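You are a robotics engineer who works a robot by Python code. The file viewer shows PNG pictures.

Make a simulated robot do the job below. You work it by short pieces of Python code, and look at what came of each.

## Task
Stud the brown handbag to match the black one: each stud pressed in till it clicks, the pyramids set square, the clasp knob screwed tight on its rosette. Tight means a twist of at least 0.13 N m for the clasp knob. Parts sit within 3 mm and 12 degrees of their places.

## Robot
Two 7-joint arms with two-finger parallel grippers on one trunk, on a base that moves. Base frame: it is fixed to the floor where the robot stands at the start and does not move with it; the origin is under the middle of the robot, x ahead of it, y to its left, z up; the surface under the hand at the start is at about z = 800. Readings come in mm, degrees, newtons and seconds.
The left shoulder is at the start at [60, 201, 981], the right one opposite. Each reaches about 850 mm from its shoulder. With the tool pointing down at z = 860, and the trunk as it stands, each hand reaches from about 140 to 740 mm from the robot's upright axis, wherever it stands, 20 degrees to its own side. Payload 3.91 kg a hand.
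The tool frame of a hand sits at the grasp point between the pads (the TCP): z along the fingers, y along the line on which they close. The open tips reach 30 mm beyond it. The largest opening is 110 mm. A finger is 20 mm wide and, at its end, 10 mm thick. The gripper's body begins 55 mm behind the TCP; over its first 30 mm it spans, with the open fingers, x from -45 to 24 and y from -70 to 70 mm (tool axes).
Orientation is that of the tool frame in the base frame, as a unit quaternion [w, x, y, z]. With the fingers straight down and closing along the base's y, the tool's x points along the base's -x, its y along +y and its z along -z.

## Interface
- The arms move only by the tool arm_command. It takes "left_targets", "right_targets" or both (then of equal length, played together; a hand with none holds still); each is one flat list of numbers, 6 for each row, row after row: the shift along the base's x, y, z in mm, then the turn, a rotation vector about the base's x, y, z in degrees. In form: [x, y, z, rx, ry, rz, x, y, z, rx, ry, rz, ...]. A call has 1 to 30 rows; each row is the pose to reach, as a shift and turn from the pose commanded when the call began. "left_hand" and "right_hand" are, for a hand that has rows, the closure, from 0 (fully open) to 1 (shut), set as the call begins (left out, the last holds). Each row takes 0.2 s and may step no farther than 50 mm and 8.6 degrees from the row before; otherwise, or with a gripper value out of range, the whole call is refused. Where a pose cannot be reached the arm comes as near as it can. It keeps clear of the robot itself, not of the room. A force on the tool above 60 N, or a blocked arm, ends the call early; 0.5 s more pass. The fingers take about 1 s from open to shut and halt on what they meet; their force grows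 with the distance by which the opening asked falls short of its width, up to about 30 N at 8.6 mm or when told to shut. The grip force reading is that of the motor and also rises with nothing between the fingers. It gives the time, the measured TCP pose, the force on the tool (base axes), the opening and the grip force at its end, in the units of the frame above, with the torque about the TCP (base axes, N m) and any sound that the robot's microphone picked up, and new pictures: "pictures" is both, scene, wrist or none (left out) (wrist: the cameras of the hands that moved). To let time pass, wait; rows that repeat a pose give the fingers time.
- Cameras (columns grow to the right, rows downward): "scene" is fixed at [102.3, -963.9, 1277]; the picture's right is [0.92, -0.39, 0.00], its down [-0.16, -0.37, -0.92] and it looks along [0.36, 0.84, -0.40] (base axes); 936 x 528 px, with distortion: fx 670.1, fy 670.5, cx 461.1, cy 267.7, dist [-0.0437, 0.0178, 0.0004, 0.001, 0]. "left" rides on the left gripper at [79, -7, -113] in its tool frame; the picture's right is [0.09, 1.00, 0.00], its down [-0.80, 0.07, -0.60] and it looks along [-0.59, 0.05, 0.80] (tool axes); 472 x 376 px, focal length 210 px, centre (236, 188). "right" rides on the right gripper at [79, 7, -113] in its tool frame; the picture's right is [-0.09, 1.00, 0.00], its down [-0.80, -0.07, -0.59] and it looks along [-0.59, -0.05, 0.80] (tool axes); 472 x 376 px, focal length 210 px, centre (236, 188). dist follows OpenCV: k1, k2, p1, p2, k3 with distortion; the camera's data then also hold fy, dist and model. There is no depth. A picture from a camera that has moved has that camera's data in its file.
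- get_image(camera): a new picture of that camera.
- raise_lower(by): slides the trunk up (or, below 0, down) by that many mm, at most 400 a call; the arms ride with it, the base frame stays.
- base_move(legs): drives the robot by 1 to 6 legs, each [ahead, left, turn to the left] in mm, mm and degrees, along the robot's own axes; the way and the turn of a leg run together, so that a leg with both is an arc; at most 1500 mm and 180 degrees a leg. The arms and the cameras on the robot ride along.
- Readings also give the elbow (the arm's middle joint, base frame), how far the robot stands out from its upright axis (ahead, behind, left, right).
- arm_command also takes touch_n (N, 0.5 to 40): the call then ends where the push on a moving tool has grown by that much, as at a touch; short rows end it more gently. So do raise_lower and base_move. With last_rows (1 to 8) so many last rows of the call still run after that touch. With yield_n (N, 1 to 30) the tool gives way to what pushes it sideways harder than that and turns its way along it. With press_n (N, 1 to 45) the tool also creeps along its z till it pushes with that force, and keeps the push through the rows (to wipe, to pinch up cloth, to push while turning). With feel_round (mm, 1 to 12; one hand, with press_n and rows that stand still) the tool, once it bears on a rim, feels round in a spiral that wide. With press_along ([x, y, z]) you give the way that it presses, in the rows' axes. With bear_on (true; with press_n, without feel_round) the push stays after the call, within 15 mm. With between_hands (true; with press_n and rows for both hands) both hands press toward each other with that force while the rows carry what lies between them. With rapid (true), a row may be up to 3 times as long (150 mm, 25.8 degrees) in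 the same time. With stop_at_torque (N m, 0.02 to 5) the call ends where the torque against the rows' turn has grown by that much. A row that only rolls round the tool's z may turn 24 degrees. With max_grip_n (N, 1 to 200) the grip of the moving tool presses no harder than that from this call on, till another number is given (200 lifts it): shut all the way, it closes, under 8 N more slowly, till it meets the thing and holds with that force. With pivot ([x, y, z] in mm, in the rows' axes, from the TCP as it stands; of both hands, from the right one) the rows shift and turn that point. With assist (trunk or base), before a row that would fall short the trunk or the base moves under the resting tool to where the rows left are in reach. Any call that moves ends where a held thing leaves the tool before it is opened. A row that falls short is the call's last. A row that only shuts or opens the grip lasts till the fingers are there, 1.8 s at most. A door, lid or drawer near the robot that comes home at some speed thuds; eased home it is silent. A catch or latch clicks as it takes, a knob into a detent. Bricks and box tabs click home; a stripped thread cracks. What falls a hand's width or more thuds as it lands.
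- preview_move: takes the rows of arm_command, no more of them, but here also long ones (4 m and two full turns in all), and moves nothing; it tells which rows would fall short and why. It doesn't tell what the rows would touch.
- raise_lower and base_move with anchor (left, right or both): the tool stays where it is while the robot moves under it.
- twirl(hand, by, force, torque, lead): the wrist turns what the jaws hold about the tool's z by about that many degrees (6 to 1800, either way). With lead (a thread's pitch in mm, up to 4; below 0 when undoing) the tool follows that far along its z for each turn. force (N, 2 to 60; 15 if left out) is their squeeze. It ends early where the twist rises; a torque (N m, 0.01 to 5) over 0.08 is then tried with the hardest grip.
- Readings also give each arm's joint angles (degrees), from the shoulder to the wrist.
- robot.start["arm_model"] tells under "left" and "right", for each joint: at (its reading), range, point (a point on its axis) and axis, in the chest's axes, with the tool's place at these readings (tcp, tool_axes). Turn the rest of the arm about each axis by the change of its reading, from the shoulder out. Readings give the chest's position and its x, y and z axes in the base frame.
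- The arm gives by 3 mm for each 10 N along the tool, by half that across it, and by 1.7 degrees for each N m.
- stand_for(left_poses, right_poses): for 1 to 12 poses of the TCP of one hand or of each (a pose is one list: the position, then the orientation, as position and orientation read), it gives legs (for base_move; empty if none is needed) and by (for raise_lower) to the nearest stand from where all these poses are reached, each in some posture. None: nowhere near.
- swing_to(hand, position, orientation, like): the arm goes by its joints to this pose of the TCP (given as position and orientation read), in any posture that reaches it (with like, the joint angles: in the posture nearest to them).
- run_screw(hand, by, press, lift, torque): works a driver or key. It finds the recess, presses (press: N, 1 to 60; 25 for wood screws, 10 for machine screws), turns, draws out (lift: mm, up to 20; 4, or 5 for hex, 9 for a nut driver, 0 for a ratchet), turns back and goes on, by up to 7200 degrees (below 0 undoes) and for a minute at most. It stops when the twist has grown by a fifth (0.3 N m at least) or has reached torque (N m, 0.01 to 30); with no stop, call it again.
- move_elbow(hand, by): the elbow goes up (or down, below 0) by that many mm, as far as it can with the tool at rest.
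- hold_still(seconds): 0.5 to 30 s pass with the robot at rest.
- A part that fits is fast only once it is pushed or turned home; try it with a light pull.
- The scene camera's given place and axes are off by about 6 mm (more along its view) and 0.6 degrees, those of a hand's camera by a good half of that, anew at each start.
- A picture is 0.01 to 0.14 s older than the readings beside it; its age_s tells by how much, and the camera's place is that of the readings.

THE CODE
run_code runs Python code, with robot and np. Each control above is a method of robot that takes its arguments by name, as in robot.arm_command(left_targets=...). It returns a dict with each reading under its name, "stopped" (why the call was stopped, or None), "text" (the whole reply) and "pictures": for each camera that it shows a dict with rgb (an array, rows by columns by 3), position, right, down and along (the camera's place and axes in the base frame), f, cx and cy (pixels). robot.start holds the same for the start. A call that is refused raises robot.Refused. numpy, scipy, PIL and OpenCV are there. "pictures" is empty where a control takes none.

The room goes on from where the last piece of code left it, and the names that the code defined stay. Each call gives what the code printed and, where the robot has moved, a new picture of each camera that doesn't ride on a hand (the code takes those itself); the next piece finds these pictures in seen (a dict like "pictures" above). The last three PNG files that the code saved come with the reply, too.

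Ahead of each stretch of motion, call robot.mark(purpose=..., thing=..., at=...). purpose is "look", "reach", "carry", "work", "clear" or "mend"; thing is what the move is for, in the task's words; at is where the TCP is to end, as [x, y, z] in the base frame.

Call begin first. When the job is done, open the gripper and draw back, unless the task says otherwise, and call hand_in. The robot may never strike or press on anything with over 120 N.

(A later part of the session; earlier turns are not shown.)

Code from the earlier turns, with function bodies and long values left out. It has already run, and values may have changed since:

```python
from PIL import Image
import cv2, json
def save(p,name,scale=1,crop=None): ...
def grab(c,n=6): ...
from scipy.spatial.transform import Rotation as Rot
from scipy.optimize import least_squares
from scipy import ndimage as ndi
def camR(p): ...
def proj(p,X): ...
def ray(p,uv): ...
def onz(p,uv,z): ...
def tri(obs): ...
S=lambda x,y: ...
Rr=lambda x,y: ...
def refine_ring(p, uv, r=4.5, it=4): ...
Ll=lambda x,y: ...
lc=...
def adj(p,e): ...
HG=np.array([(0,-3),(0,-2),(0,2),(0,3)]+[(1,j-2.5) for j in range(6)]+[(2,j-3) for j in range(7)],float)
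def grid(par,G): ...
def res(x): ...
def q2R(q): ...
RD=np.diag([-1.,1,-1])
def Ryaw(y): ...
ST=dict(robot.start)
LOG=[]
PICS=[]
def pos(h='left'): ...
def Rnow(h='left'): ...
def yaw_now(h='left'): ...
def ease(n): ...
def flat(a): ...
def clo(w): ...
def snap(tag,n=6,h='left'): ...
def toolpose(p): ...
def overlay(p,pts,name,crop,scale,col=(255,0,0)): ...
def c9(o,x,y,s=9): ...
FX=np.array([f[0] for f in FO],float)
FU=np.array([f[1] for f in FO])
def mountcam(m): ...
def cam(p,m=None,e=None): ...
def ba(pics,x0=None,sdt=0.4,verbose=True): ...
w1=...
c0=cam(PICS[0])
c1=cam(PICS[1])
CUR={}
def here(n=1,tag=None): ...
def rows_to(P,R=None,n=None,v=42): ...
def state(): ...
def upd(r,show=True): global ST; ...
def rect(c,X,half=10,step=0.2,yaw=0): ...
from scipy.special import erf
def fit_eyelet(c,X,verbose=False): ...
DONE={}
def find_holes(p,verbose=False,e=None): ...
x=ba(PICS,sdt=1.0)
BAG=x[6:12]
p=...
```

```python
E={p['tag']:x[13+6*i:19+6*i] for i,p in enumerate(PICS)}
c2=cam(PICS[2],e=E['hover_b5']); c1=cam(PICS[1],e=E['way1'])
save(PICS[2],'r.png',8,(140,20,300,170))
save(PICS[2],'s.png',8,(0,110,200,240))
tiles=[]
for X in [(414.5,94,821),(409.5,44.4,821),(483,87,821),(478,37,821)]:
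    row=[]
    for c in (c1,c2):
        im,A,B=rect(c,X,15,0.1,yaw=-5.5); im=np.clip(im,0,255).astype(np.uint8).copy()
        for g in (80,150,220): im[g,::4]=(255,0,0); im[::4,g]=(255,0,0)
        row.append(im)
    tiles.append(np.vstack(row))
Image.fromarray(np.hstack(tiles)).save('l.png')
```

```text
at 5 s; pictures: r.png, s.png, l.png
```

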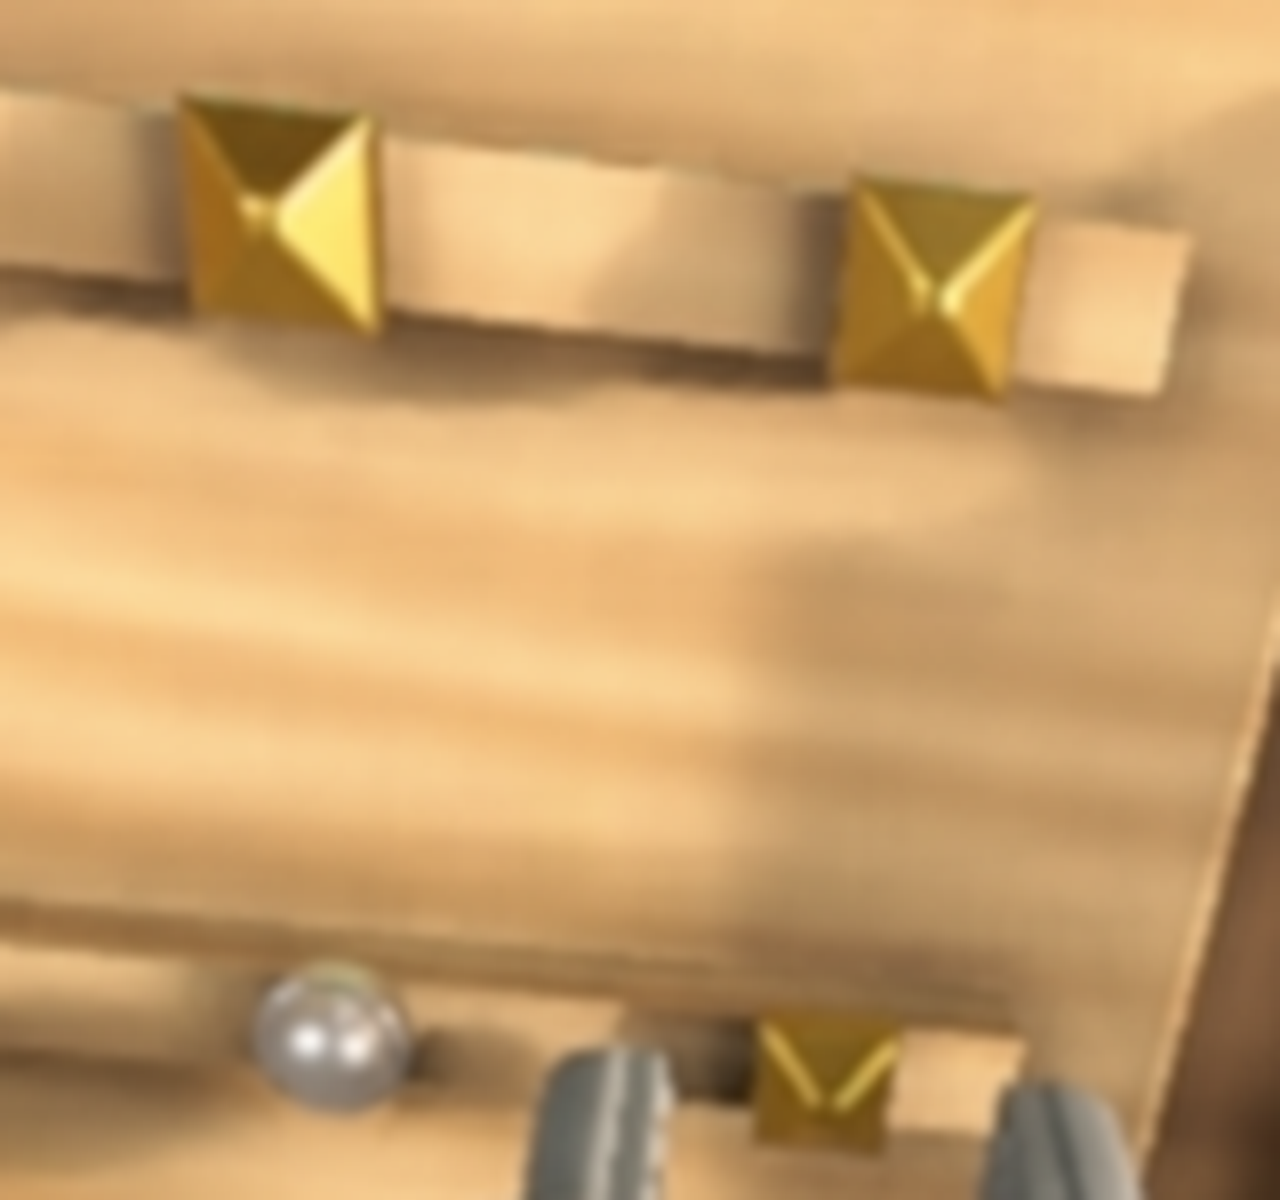

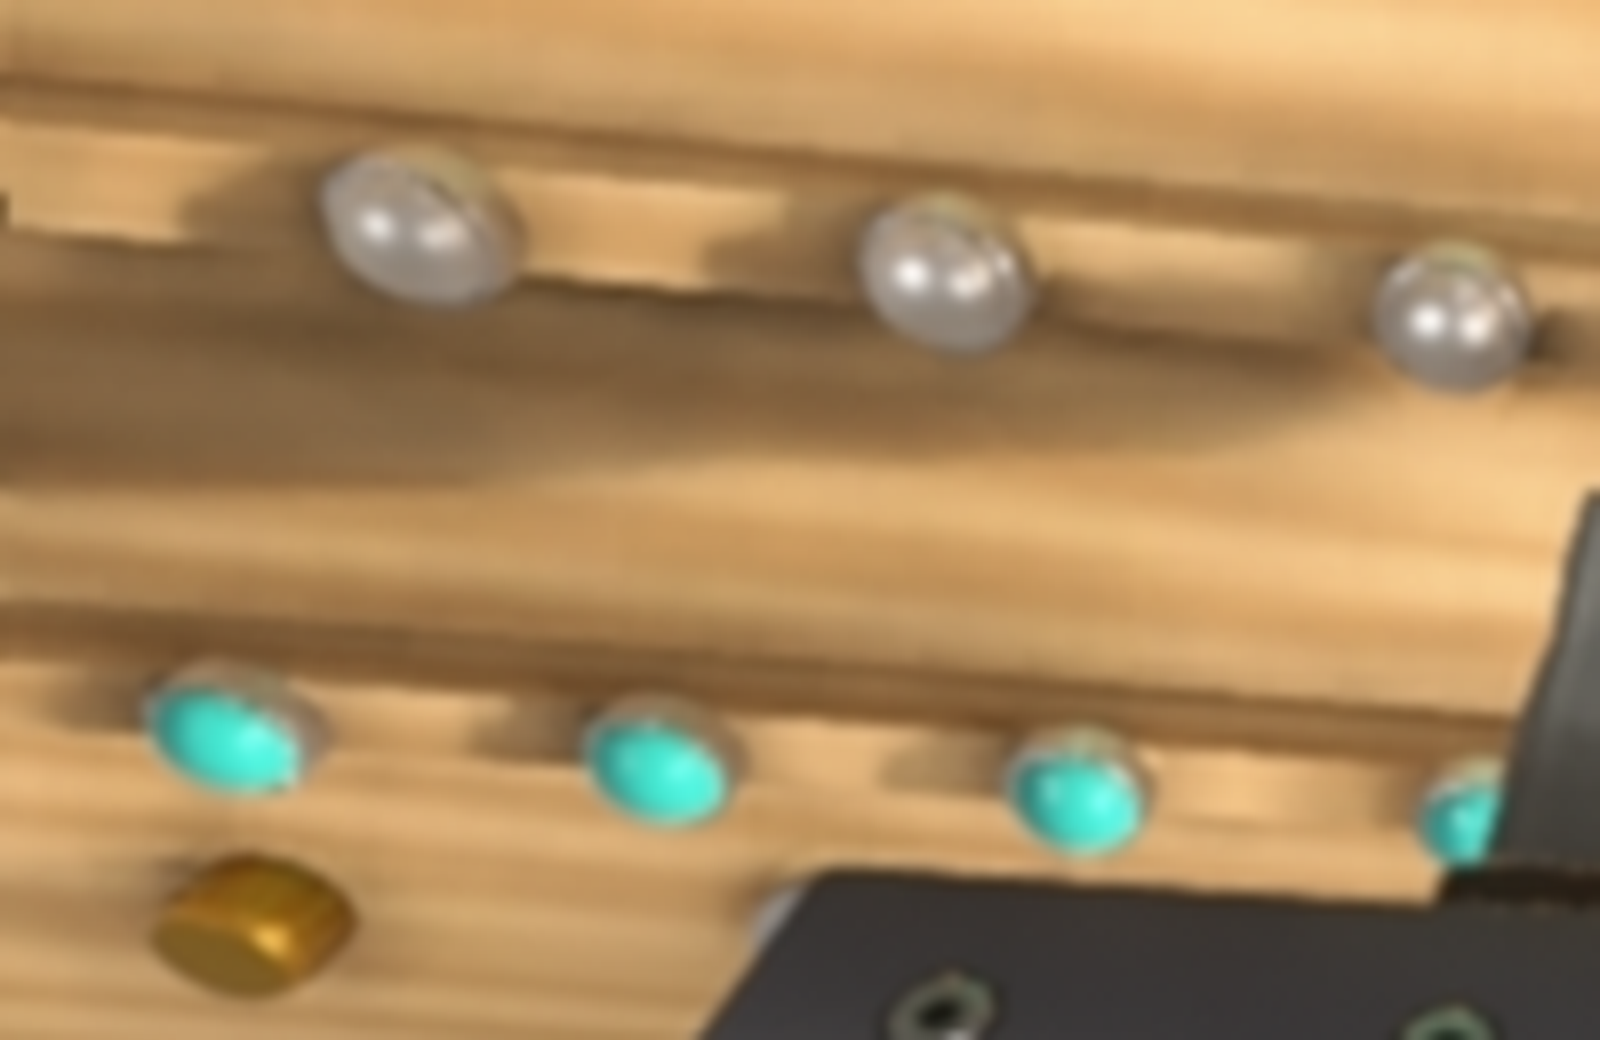

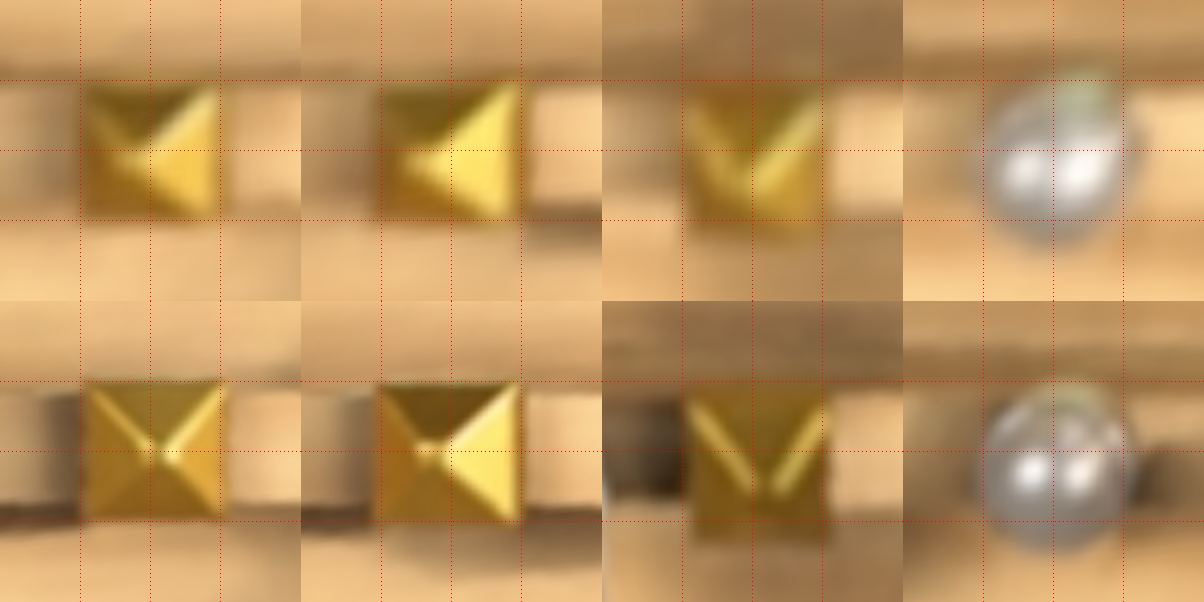

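```python
e=E['hover_b5'][:3]
tgt=np.array([484.2,87.7,853])-e*0.5
a=rows_to(tgt,Ryaw(-5.5),n=5)
b=np.array([a[-1]+[0,0,-0.5*(i+1),0,0,0] for i in range(16)])
upd(robot.arm_command(left_targets=flat(np.r_[a,b]),left_hand=clo(22),touch_n=2))
p=here(8,'touch_b5'); state()
save(p,'r.png',9,(180,110,320,230))
```

```text
t 8.5 pos [482.2, 87.4, 851.2] F [-0.3, 0.3, -0.1] T [0.02, 0.01, 0.0] w 21.5 0.0 stop stopped in row 16 (left hand): the force on the tool changed by as much as was asked; the commanded pose now lies on the row's line, as far along as the tool got ["stopped in row 16 (left hand): the force on the tool changed by as much as was asked; the commanded pose now lies on the row's line, as far along as the tool got"]
  cam-pose [483.036  86.558 850.387] [-0.347  0.147 -5.645] read-cam [-0.836  0.842  0.813]
at 9 s; pictures: scene, r.png
```

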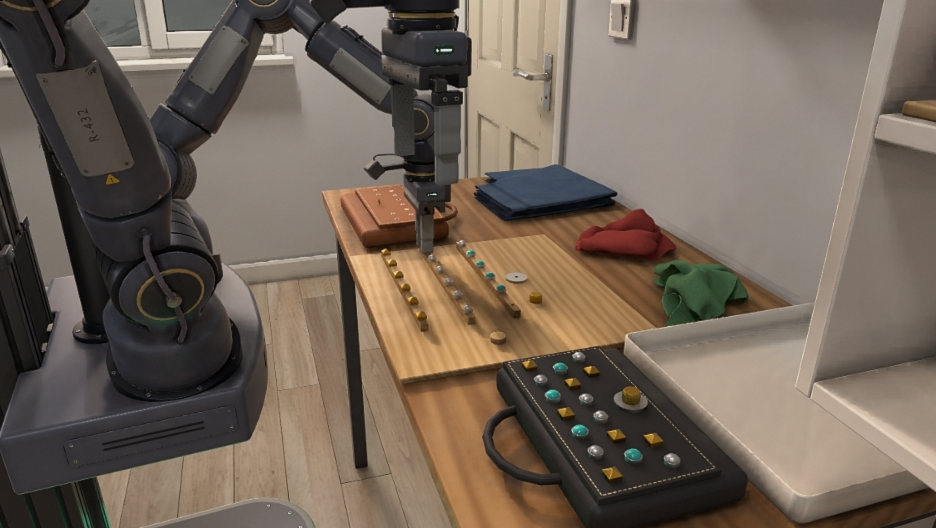

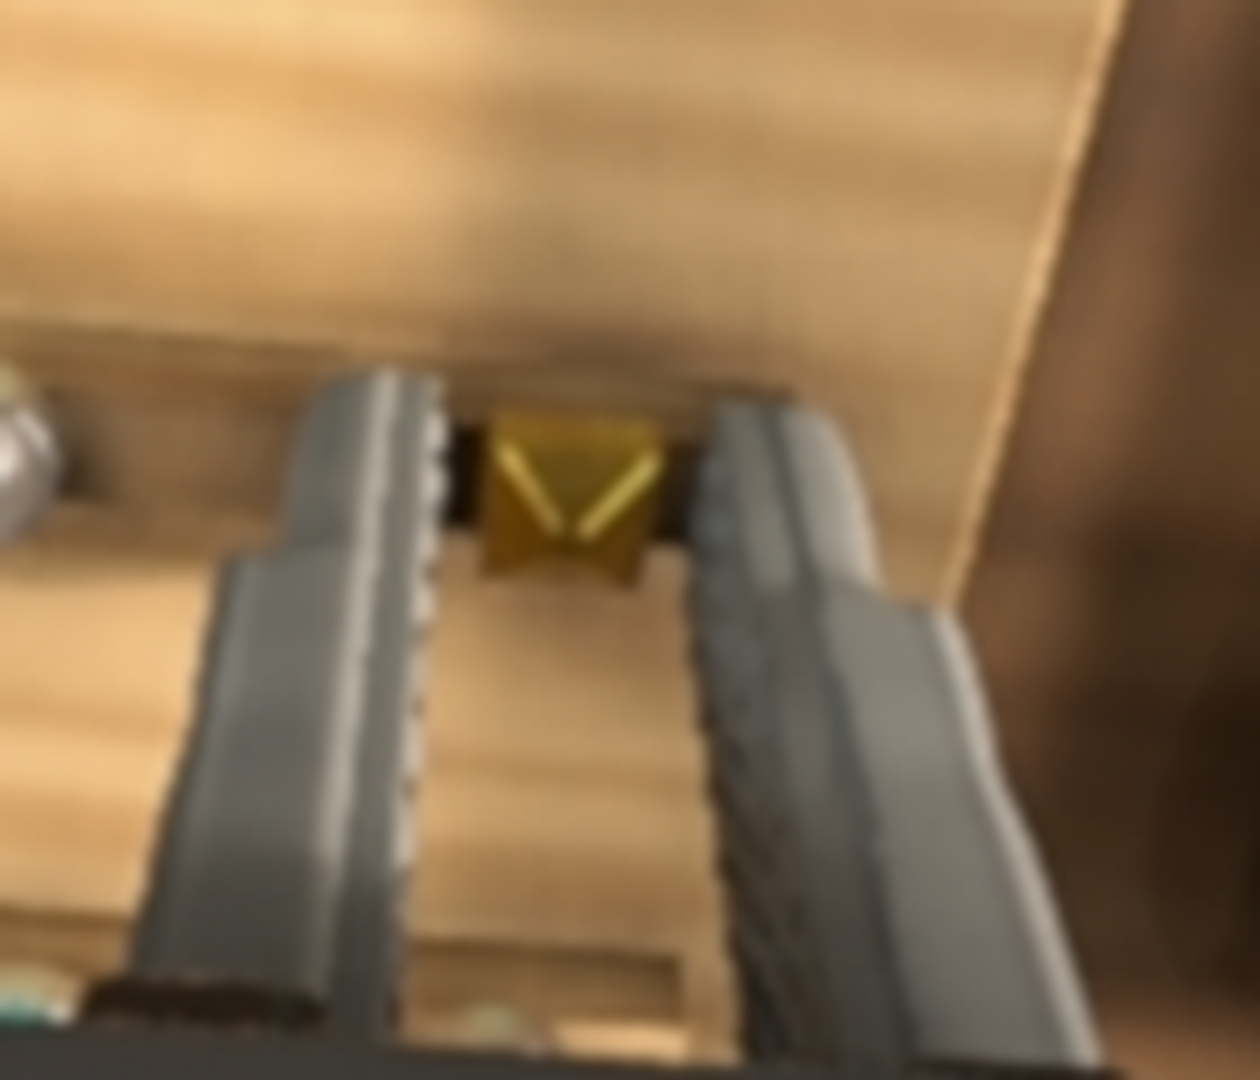

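```python
print(list(find_holes(p)))
x=ba(PICS,sdt=1.0)
def sil_pts(kind,X,yaw):
    # X: centre of the head's underside
    if kind=='G': L=np.array([(a*7,b*7,z) for a in(1,-1) for b in(1,-1) for z in (0,HB)]+[(0,0,HB+4.5)])
    else:
        r={'S':7.5,'T':8}[kind]; th=np.arange(24)*np.pi/12
        L=np.concatenate([np.c_[rr*np.cos(th),rr*np.sin(th),np.full(24,z)] for rr,z in [(r,0),(r,HB),(r*.8,HB+2.4),(r*.45,HB+4),(.1,HB+4.6)]])
    return X+L@Rot.from_euler('z',yaw,degrees=True).as_matrix().T
HB=4
def draw_sil(c,items,name,crop,scale=9):
    im=Image.fromarray(c['rgb']).crop(crop); im=np.array(im.resize((im.width*scale,im.height*scale),Image.BICUBIC))
    for kind,X,yaw in items:
        uv=(proj(c,sil_pts(kind,np.array(X,float),yaw))+.5-crop[:2])*scale-.5
        h=cv2.convexHull(np.round(uv*16).astype(np.int32)); cv2.polylines(im,[h],True,(255,0,255),1,cv2.LINE_AA,4)
    if name: Image.fromarray(im).save(name)
    return im
E={p['tag']:x[13+6*i:19+6*i] for i,p in enumerate(PICS)}
RACK=np.array([414.4,94.5,819,-5.5,70,50.])
RG=np.array([(i,j-5) for i in range(3) for j in range(6)],float)
KIND='GGGGGG'+'SSSSSG'+'-TTTTS'
items=[(k,X,-5.5) for k,X in zip(KIND,grid(RACK,RG)) if k!='-']
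draw_sil(cam(PICS[3],x[:6],E['touch_b5']),items,'l.png',(0,0,300,250),5);
draw_sil(cam(PICS[2],x[:6],E['hover_b5']),items,'r.png',(0,0,300,250),5);
```

```text
[0, 4, 10, 11, 12]
rms 0.4615263749616925 finger res [-0.053 -0.013  0.345  0.702  0.133 -0.666 -0.455  0.562 -0.274  0.109  0.164 -0.676  0.007 -0.078]
mount [ 3.51  -5.346  4.471  0.153 -0.009  0.49 ] [0.627 0.428 1.036 0.084 0.143 0.159]
bag [475.877 300.827 843.102  -3.914  31.88   32.959] [1.068 0.865 1.459 0.196 0.138 0.133] g 0.9465231999891996
[[-0.327 -0.172  0.096 -0.016  0.007  0.04 ]
 [ 0.139 -0.126 -0.204  0.015 -0.01  -0.011]
 [-0.614 -0.344  0.132  0.001 -0.001 -0.011]
 [ 0.802  0.643 -0.024  0.006 -0.002 -0.022]]
at 9 s; pictures: l.png, r.png
```

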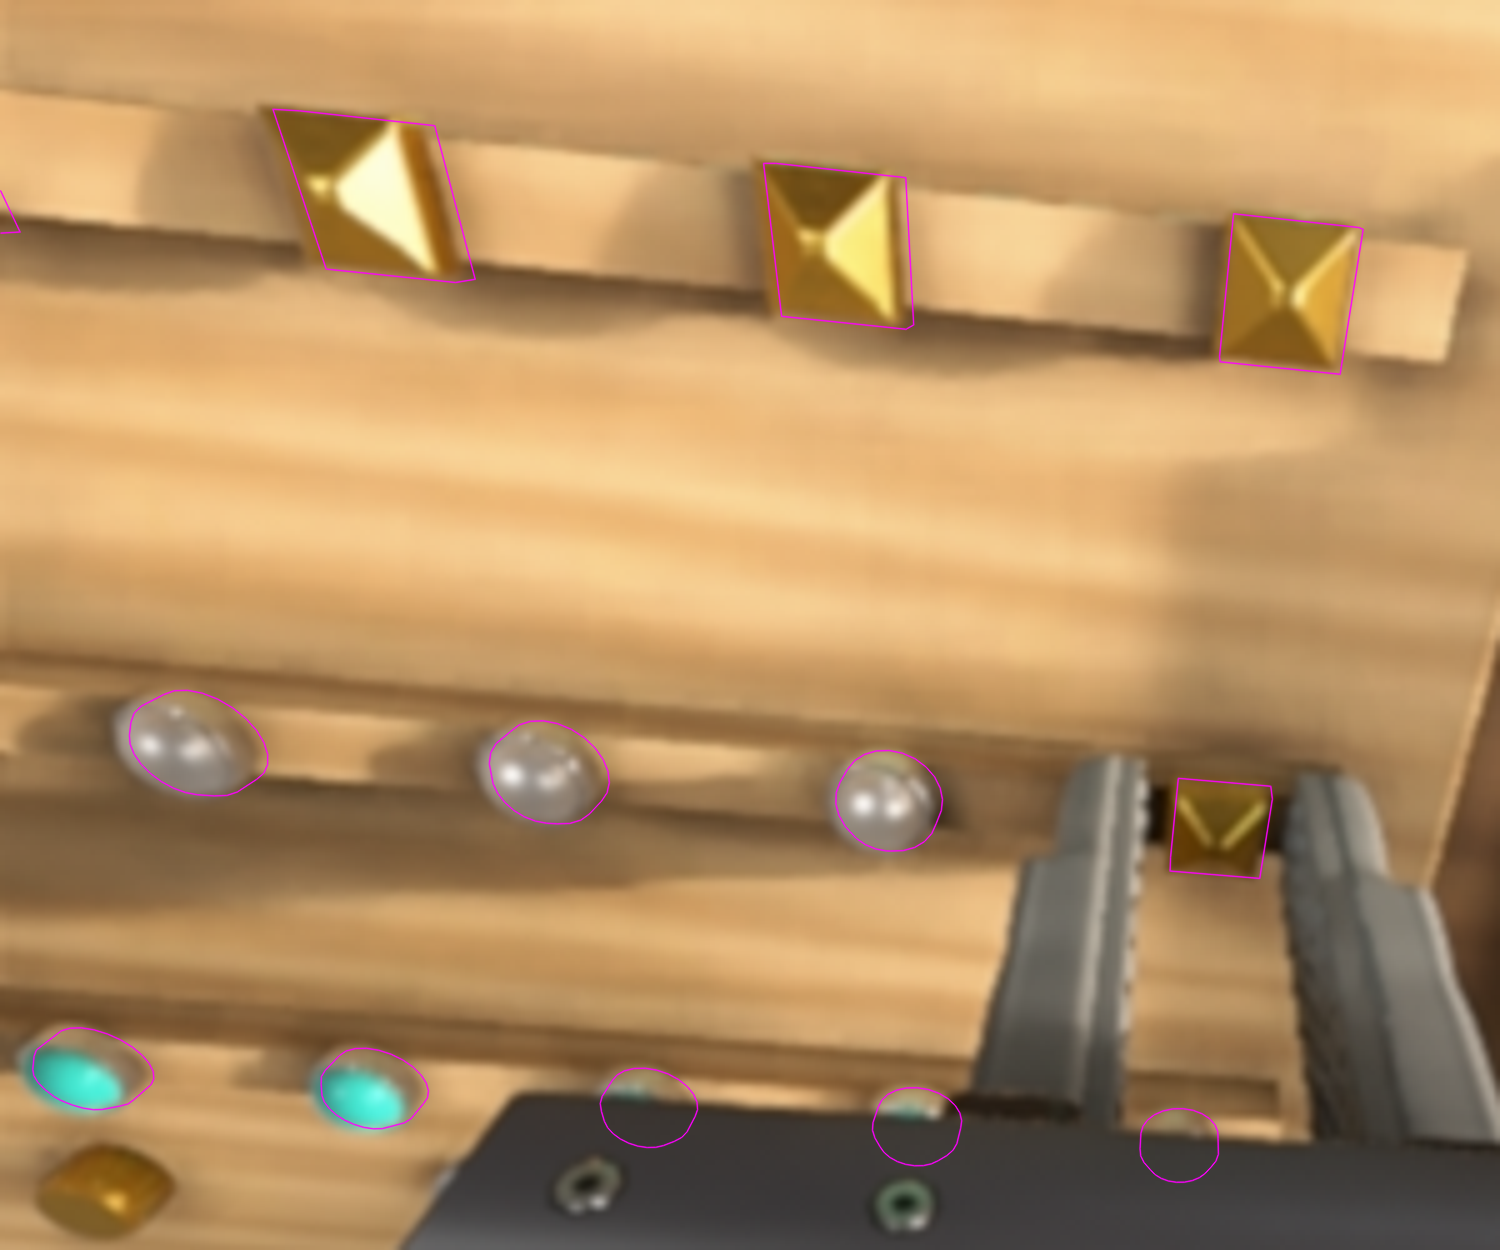

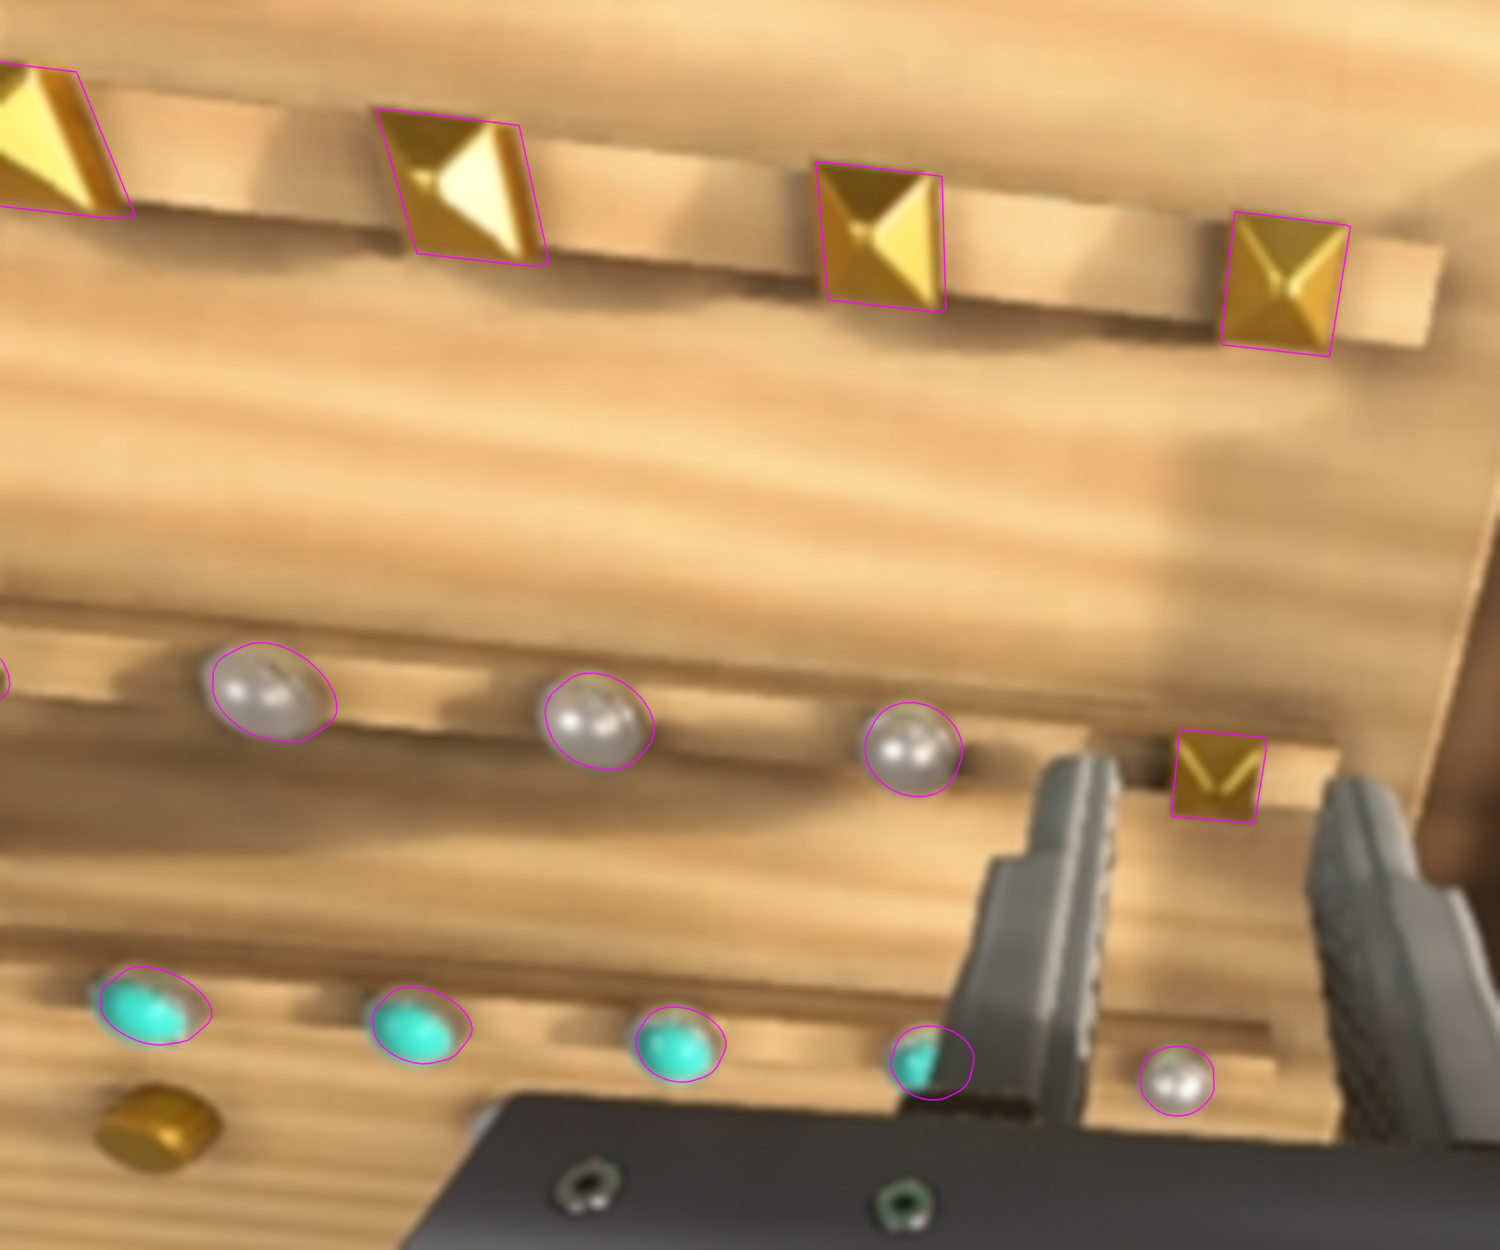

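```python
upd(robot.arm_command(left_targets=[0.]*6,left_hand=1.0))
p=here(8,'grip_b5'); state()
save(p,'r.png',12,(205,130,285,200))
```

```text
t 9.3 pos [482.2, 87.8, 851.0] F [0.0, 0.7, 0.3] T [0.06, -0.02, 0.0] w 12.8 29.7 stop None []
  cam-pose [483.067  86.978 850.138] [-0.255  0.186 -5.62 ] read-cam [-0.867  0.822  0.862]
at 9 s; pictures: scene, r.png
```

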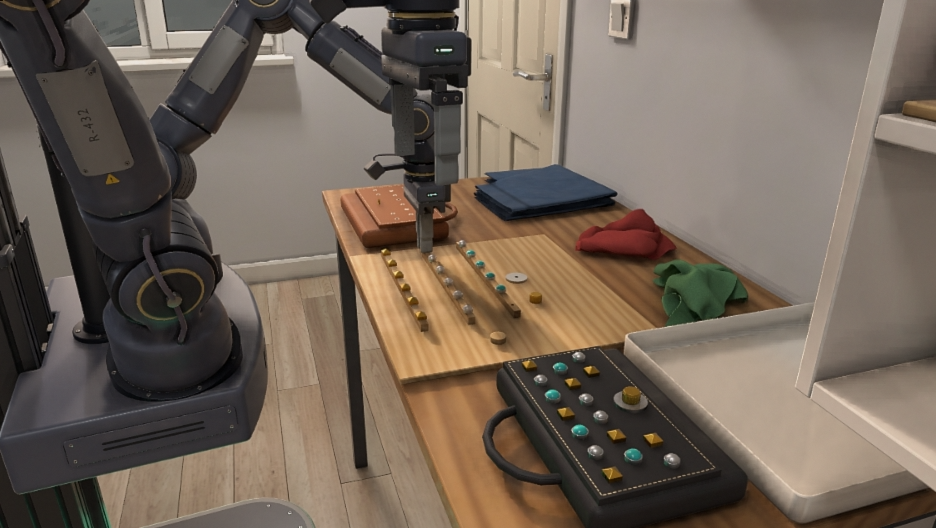

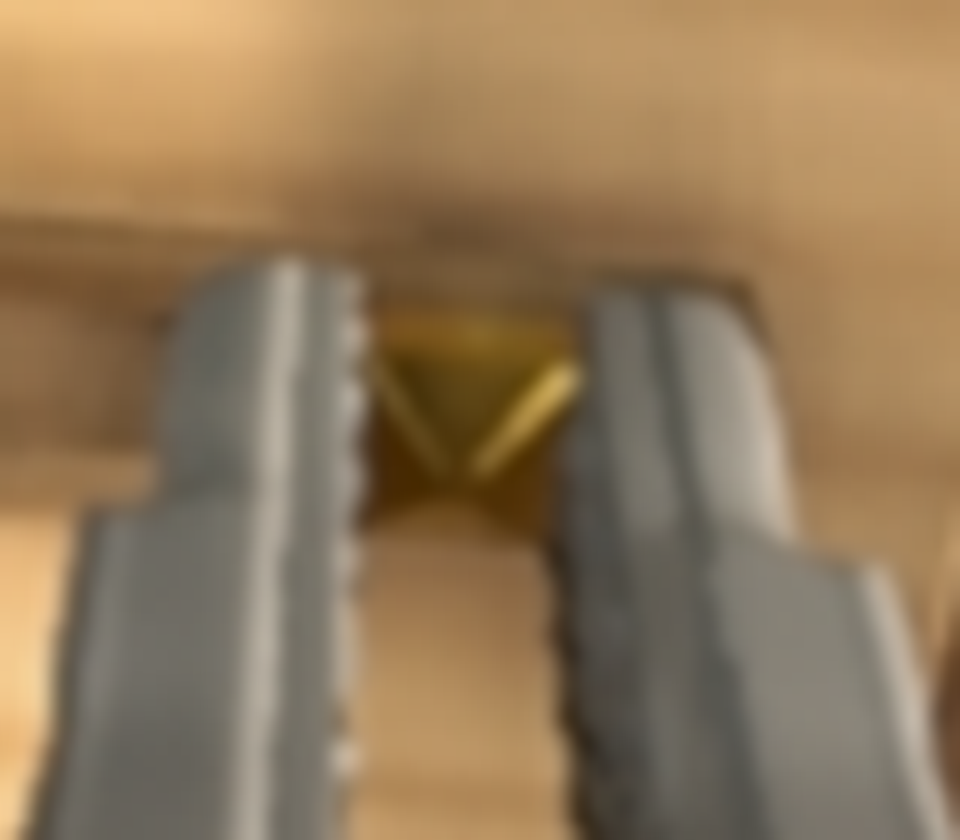

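```python
def path_rows(wps,R=None,n=None,v=45,rad=25,rspan=(0.15,0.85),start=None):
    pts=[np.array(CUR['t'] if start is None else start,float)]+[np.array(w,float) for w in wps]
    out=[pts[0]]
    for i in range(1,len(pts)-1):
        a,b,c=pts[i-1],pts[i],pts[i+1]
        r=rad[i-1] if hasattr(rad,'__len__') else rad
        la,lc_=np.linalg.norm(b-a),np.linalg.norm(c-b)
        p0=b+(a-b)/la*min(r,la*.5); p2=b+(c-b)/lc_*min(2*r,lc_*.5)
        if i==len(pts)-2 and len(pts)>3: p0=b+(a-b)/la*min(2*r,la*.5); p2=b+(c-b)/lc_*min(r,lc_*.8)
        for s in np.linspace(0,1,12): out.append((1-s)**2*p0+2*s*(1-s)*b+s*s*p2)
    out.append(pts[-1]); out=np.array(out)
    s=np.r_[0,np.cumsum(np.linalg.norm(np.diff(out,axis=0),axis=1))]
    if n is None: n=int(max(5,np.ceil(s[-1]*1.55/v)))
    ss=ease(n)*s[-1]
    P=np.c_[[np.interp(ss,s,out[:,k]) for k in range(3)]].T-pts[0]
    rv=np.zeros(3) if R is None else np.degrees(Rot.from_matrix(R@CUR['R'].T).as_rotvec())
    f=np.clip((np.arange(1,n+1)/n-rspan[0])/(rspan[1]-rspan[0]),0,1); f=f*f*(3-2*f)
    return np.c_[P,f[:,None]*rv]
x=ba(PICS,sdt=.7,verbose=False); M=x[:6]; BAG=x[6:12]
H=grid(BAG,HG); print(H[10])
robot.mark(purpose='carry',thing='pyramid stud',at=[float(H[10][0]),float(H[10][1]),874])
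t=CUR['t']
rows=path_rows([t+[0,0,52],[H[10][0],H[10][1],902],[H[10][0],H[10][1],892]],Ryaw(BAG[3]),n=10)
print(rows)
upd(robot.arm_command(left_targets=flat(rows)))
p=here(8,'hover_h10'); state()
save(p,'l.png',3);save(p,'r.png',12,(205,125,285,200))
q=grab('scene',4); save(q,'s.png',10,(380,160,470,250))
```

```text
[532.774 197.796 843.072]
[[  0.      0.      4.325   0.     -0.      0.   ]
 [  0.      0.     16.442   0.004  -0.003   0.025]
 [  0.592   1.32   34.611   0.029  -0.023   0.198]
 [  7.651  17.057  48.135   0.073  -0.057   0.49 ]
 [ 17.71   39.483  51.791   0.124  -0.097   0.84 ]
 [ 27.913  62.231  51.923   0.176  -0.138   1.191]
 [ 37.199  82.934  51.496   0.219  -0.171   1.482]
 [ 44.671  99.593  49.812   0.245  -0.192   1.656]
 [ 49.285 109.88   45.875   0.249  -0.194   1.681]
 [ 49.706 110.818  41.862   0.249  -0.194   1.681]]
t 11.8 pos [532.3, 198.2, 892.4] F [0.8, -0.7, -0.3] T [0.03, -0.03, 0.01] w 12.8 29.6 stop None []
  cam-pose [532.265 198.691 891.101] [-0.212 -0.157 -4.108] read-cam [ 0.035 -0.491  1.299]
at 12 s; pictures: scene, l.png, r.png, s.png
```

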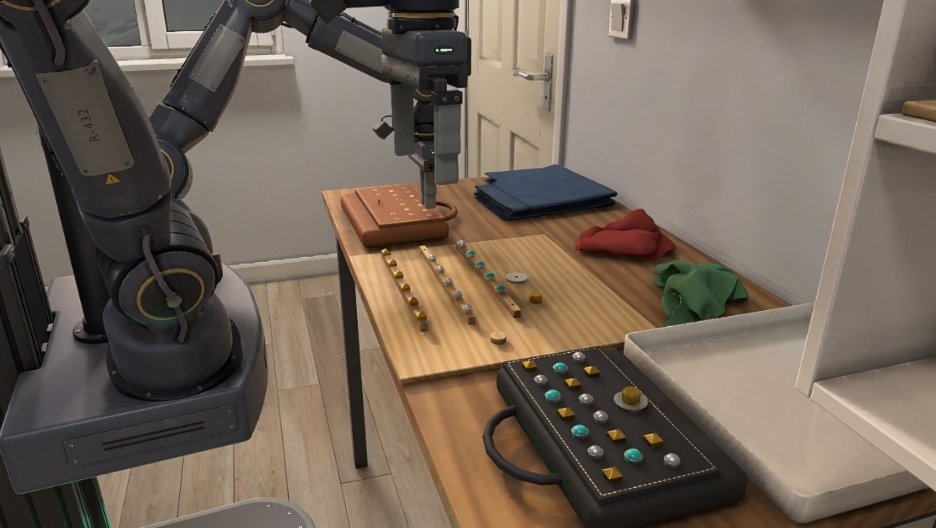

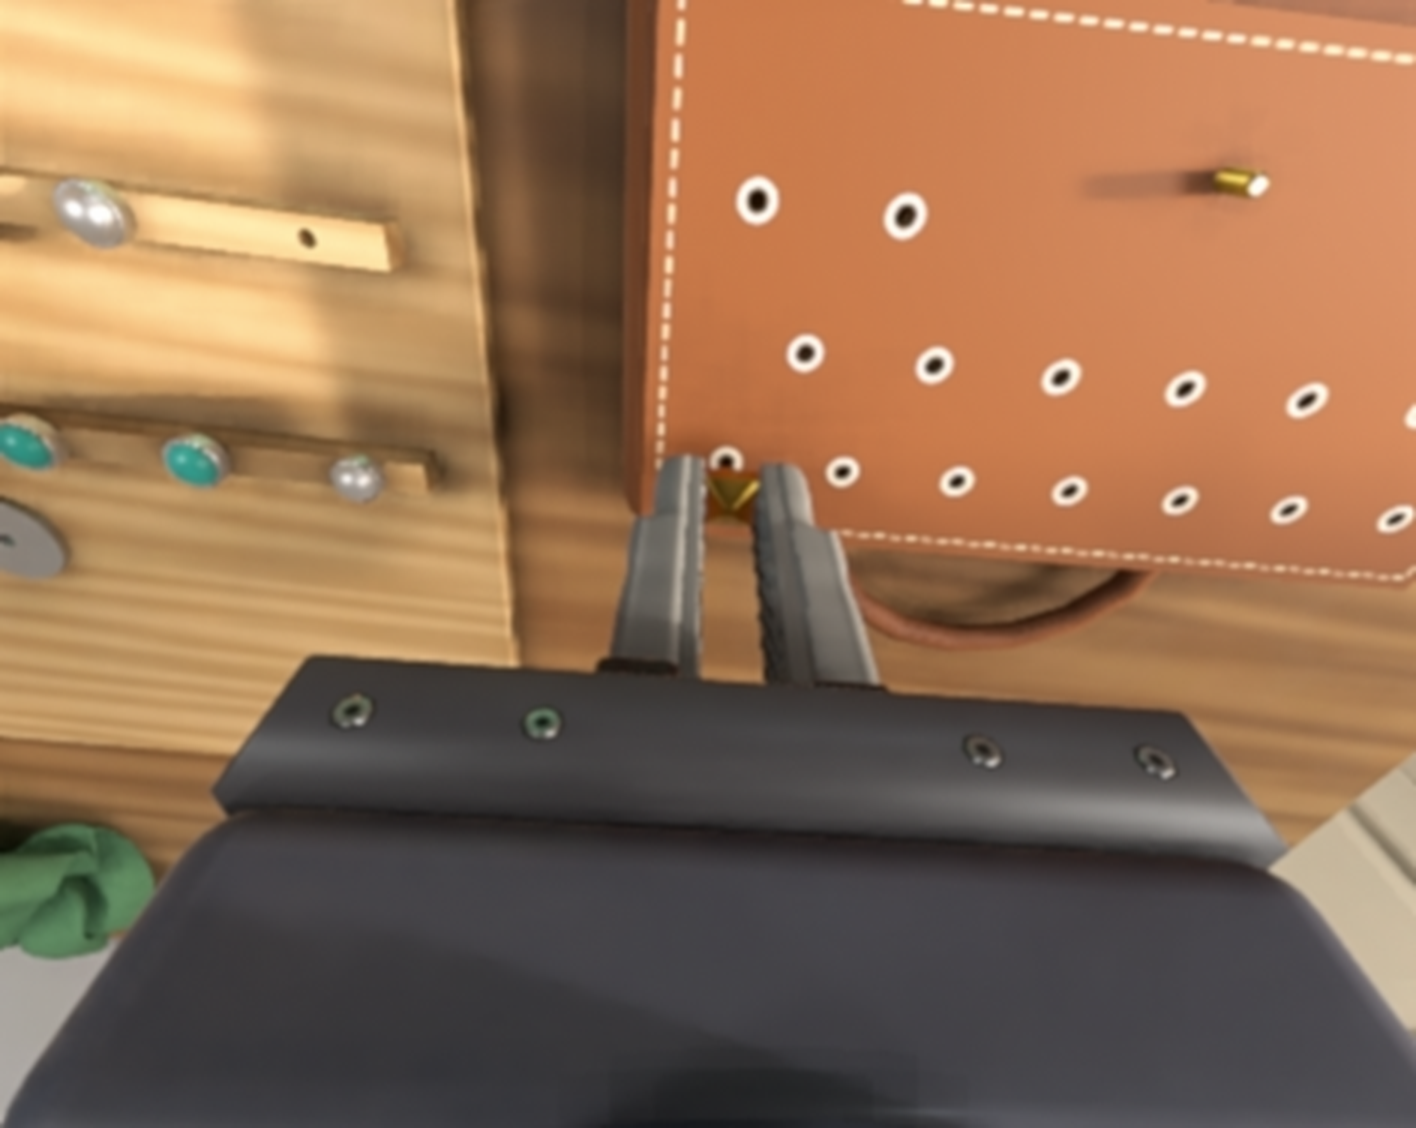

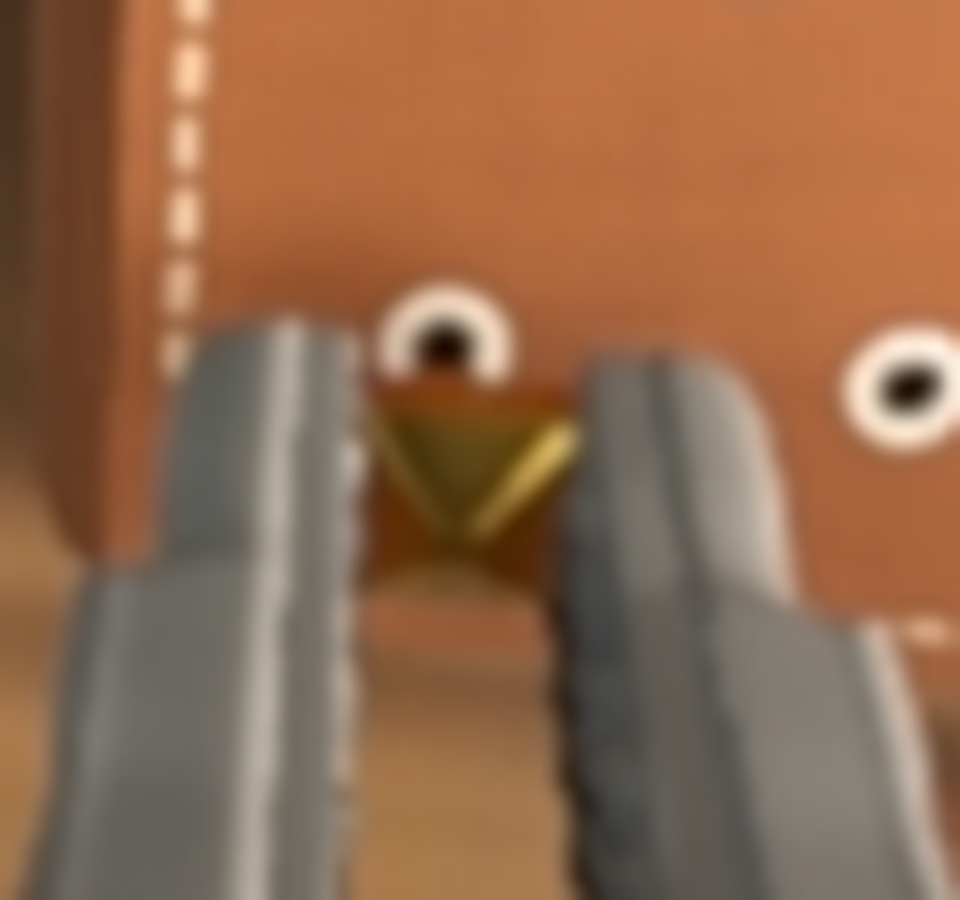

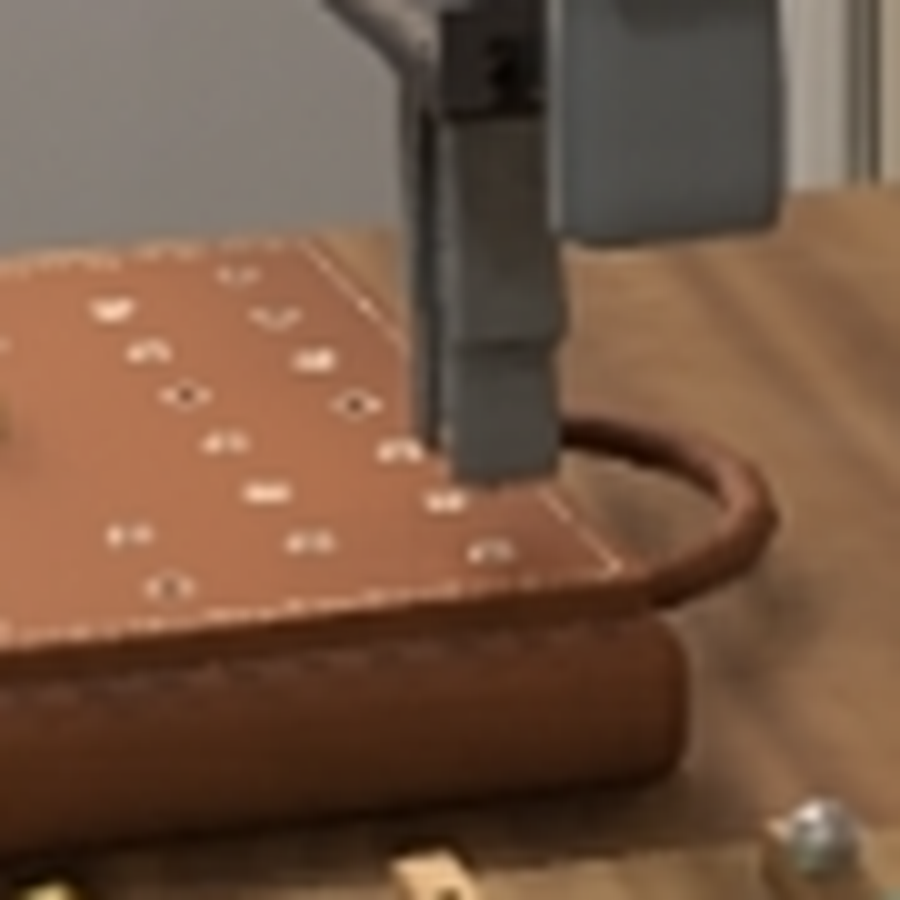

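```python
print(list(find_holes(p)))
def ba(pics,sdt=0.7,sdr=0.1,verbose=True):
    pics=[p for p in pics if p.get('holes')]
    def res(x):
        m=x[:6]; H=grid(x[6:12],HG); g=x[12]
        Fx=FX.copy(); Fx[:,1]+=np.sign(Fx[:,1])*g
        r=[(proj(mountcam(m),Fx)-FU).ravel()/.6, m[:3]/3.5, m[3:]/.5,[g/1.,(x[10]-32)/.1,(x[11]-33)/.1]]
        for i,p in enumerate(pics):
            e=x[13+6*i:19+6*i]; ks=list(p['holes'])
            r.append((proj(cam(p,m,e),H[ks])-np.array([p['holes'][k] for k in ks])).ravel()/.08)
            r+= [e[:3]/sdt,e[3:]/sdr]
        return np.concatenate(r)
    x0=np.r_[M,BAG,0,np.zeros(6*len(pics))]
    s=least_squares(res,x0); x=s.x; sd=np.sqrt(np.diag(np.linalg.inv(s.jac.T@s.jac)))
    for i,p in enumerate(pics): p['e']=x[13+6*i:19+6*i]
    if verbose:
        print('rms',np.sqrt(np.mean(s.fun**2)))
        print('mount',x[:6],sd[:6]);print('bag',x[6:12],sd[6:12],'g',x[12])
        for p in pics: print(p['tag'],len(p['holes']),p['e'])
    return x
x=ba(PICS); M=x[:6]; BAG=x[6:12]; H=grid(BAG,HG)
def truepose(p):
    t,Rt=toolpose(p); e=p.get('e',np.zeros(6))
    return t+e[:3],Rot.from_rotvec(np.radians(e[3:])).as_matrix()@Rt
t,Rt=truepose(p); print('hole in tool',Rt.T@(H[10]-t), H[10]-t)
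def handcam(p):
    # camera in a hand frame with z up (x ahead, y left), origin at the TCP
    c=mountcam(M); R=camR(c)@RD
    return dict(position=RD@c['position'],right=R[0],down=R[1],along=R[2],f=210.5,cx=236.,cy=188.,rgb=p['rgb'])
ims=[draw_sil(handcam(q),[('G',(0,0,-31),0)],None,(222,145,268,185),12) for q in PICS[-3:]]
Image.fromarray(np.hstack(ims)).save('l.png')
```

```text
[0, 1, 4, 5, 6, 7, 8, 11, 12, 13, 14, 15]
rms 0.5400834589790039
mount [ 3.639 -5.311  4.548  0.205  0.006  0.495] [0.612 0.349 1.032 0.067 0.111 0.135]
bag [476.073 301.159 842.665  -3.915  31.959  33.006] [0.831 0.463 1.138 0.165 0.058 0.057] g 0.9449824457932765
start 17 [-0.465 -0.023  0.14  -0.003  0.03   0.068]
way1 15 [ 0.033  0.004 -0.302  0.021 -0.013 -0.022]
hover_b5 7 [-0.645 -0.394  0.032 -0.015  0.013 -0.046]
touch_b5 5 [ 0.8    0.647 -0.254  0.008  0.    -0.07 ]
hover_h10 12 [ 0.277 -0.234  0.385  0.004 -0.049  0.058]
hole in tool [-0.387 -0.24  48.824] [  0.538  -0.448 -48.821]
at 12 s; pictures: l.png
```

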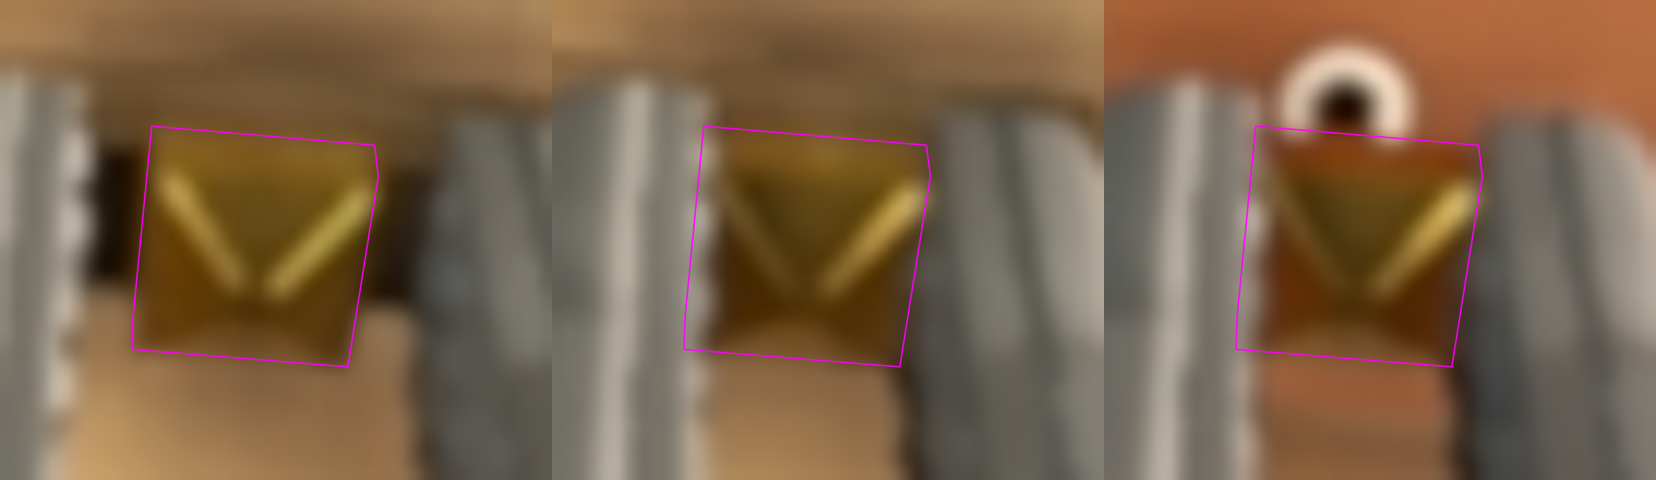

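```python
robot.mark(purpose='work',thing='pyramid stud',at=[float(H[10][0]),float(H[10][1]),874])
d=H[10]-t
a=np.array([[d[0]*s,d[1]*s,-7*s,0,0,0] for s in (.4,.8,1)])
b=np.array([a[-1]+[0,0,-0.8*(i+1),0,0,0] for i in range(17)])
upd(robot.arm_command(left_targets=flat(np.r_[a,b]),touch_n=3))
p=here(8,'touch_h10'); state()
def locate(p,sdt=1.0,sdr=0.1,verbose=True):
    find_holes(p); ks=list(p['holes']); H=grid(BAG,HG)
    if not ks: p['e']=np.zeros(6); return truepose(p)
    U=np.array([p['holes'][k] for k in ks])
    s=least_squares(lambda e:np.r_[(proj(cam(p,M,e),H[ks])-U).ravel()/.08,e[:3]/sdt,e[3:]/sdr],np.zeros(6))
    p['e']=s.x
    if verbose: print('  holes',len(ks),'e',s.x,'rms px %.3f'%(np.sqrt(np.mean(s.fun[:-6]**2))*.08))
    return truepose(p)
t,Rt=locate(p); print(H[10]-t)
draw_sil(handcam(p),[('G',(0,0,-31),0)],'l.png',(205,130,285,200),12);
```

```text
t 16.6 pos [532.5, 197.4, 874.0] F [0.7, -0.9, -0.7] T [-0.01, 0.01, -0.02] w 12.8 30.0 stop stopped in row 20 (left hand): the force on the tool changed by as much as was asked; the commanded pose now lies on the row's line, as far along as the tool got ['heard: snap', "stopped in row 20 (left hand): the force on the tool changed by as much as was asked; the commanded pose now lies on the row's line, as far along as the tool got"]
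  cam-pose [534.084 198.703 873.151] [-0.227 -0.268 -4.07 ] read-cam [-1.584 -1.303  0.849]
  holes 12 e [-0.774 -0.414  0.08  -0.019  0.054  0.071] rms px 0.028
[ -0.23   -0.281 -30.566]
at 17 s; pictures: scene, l.png
```

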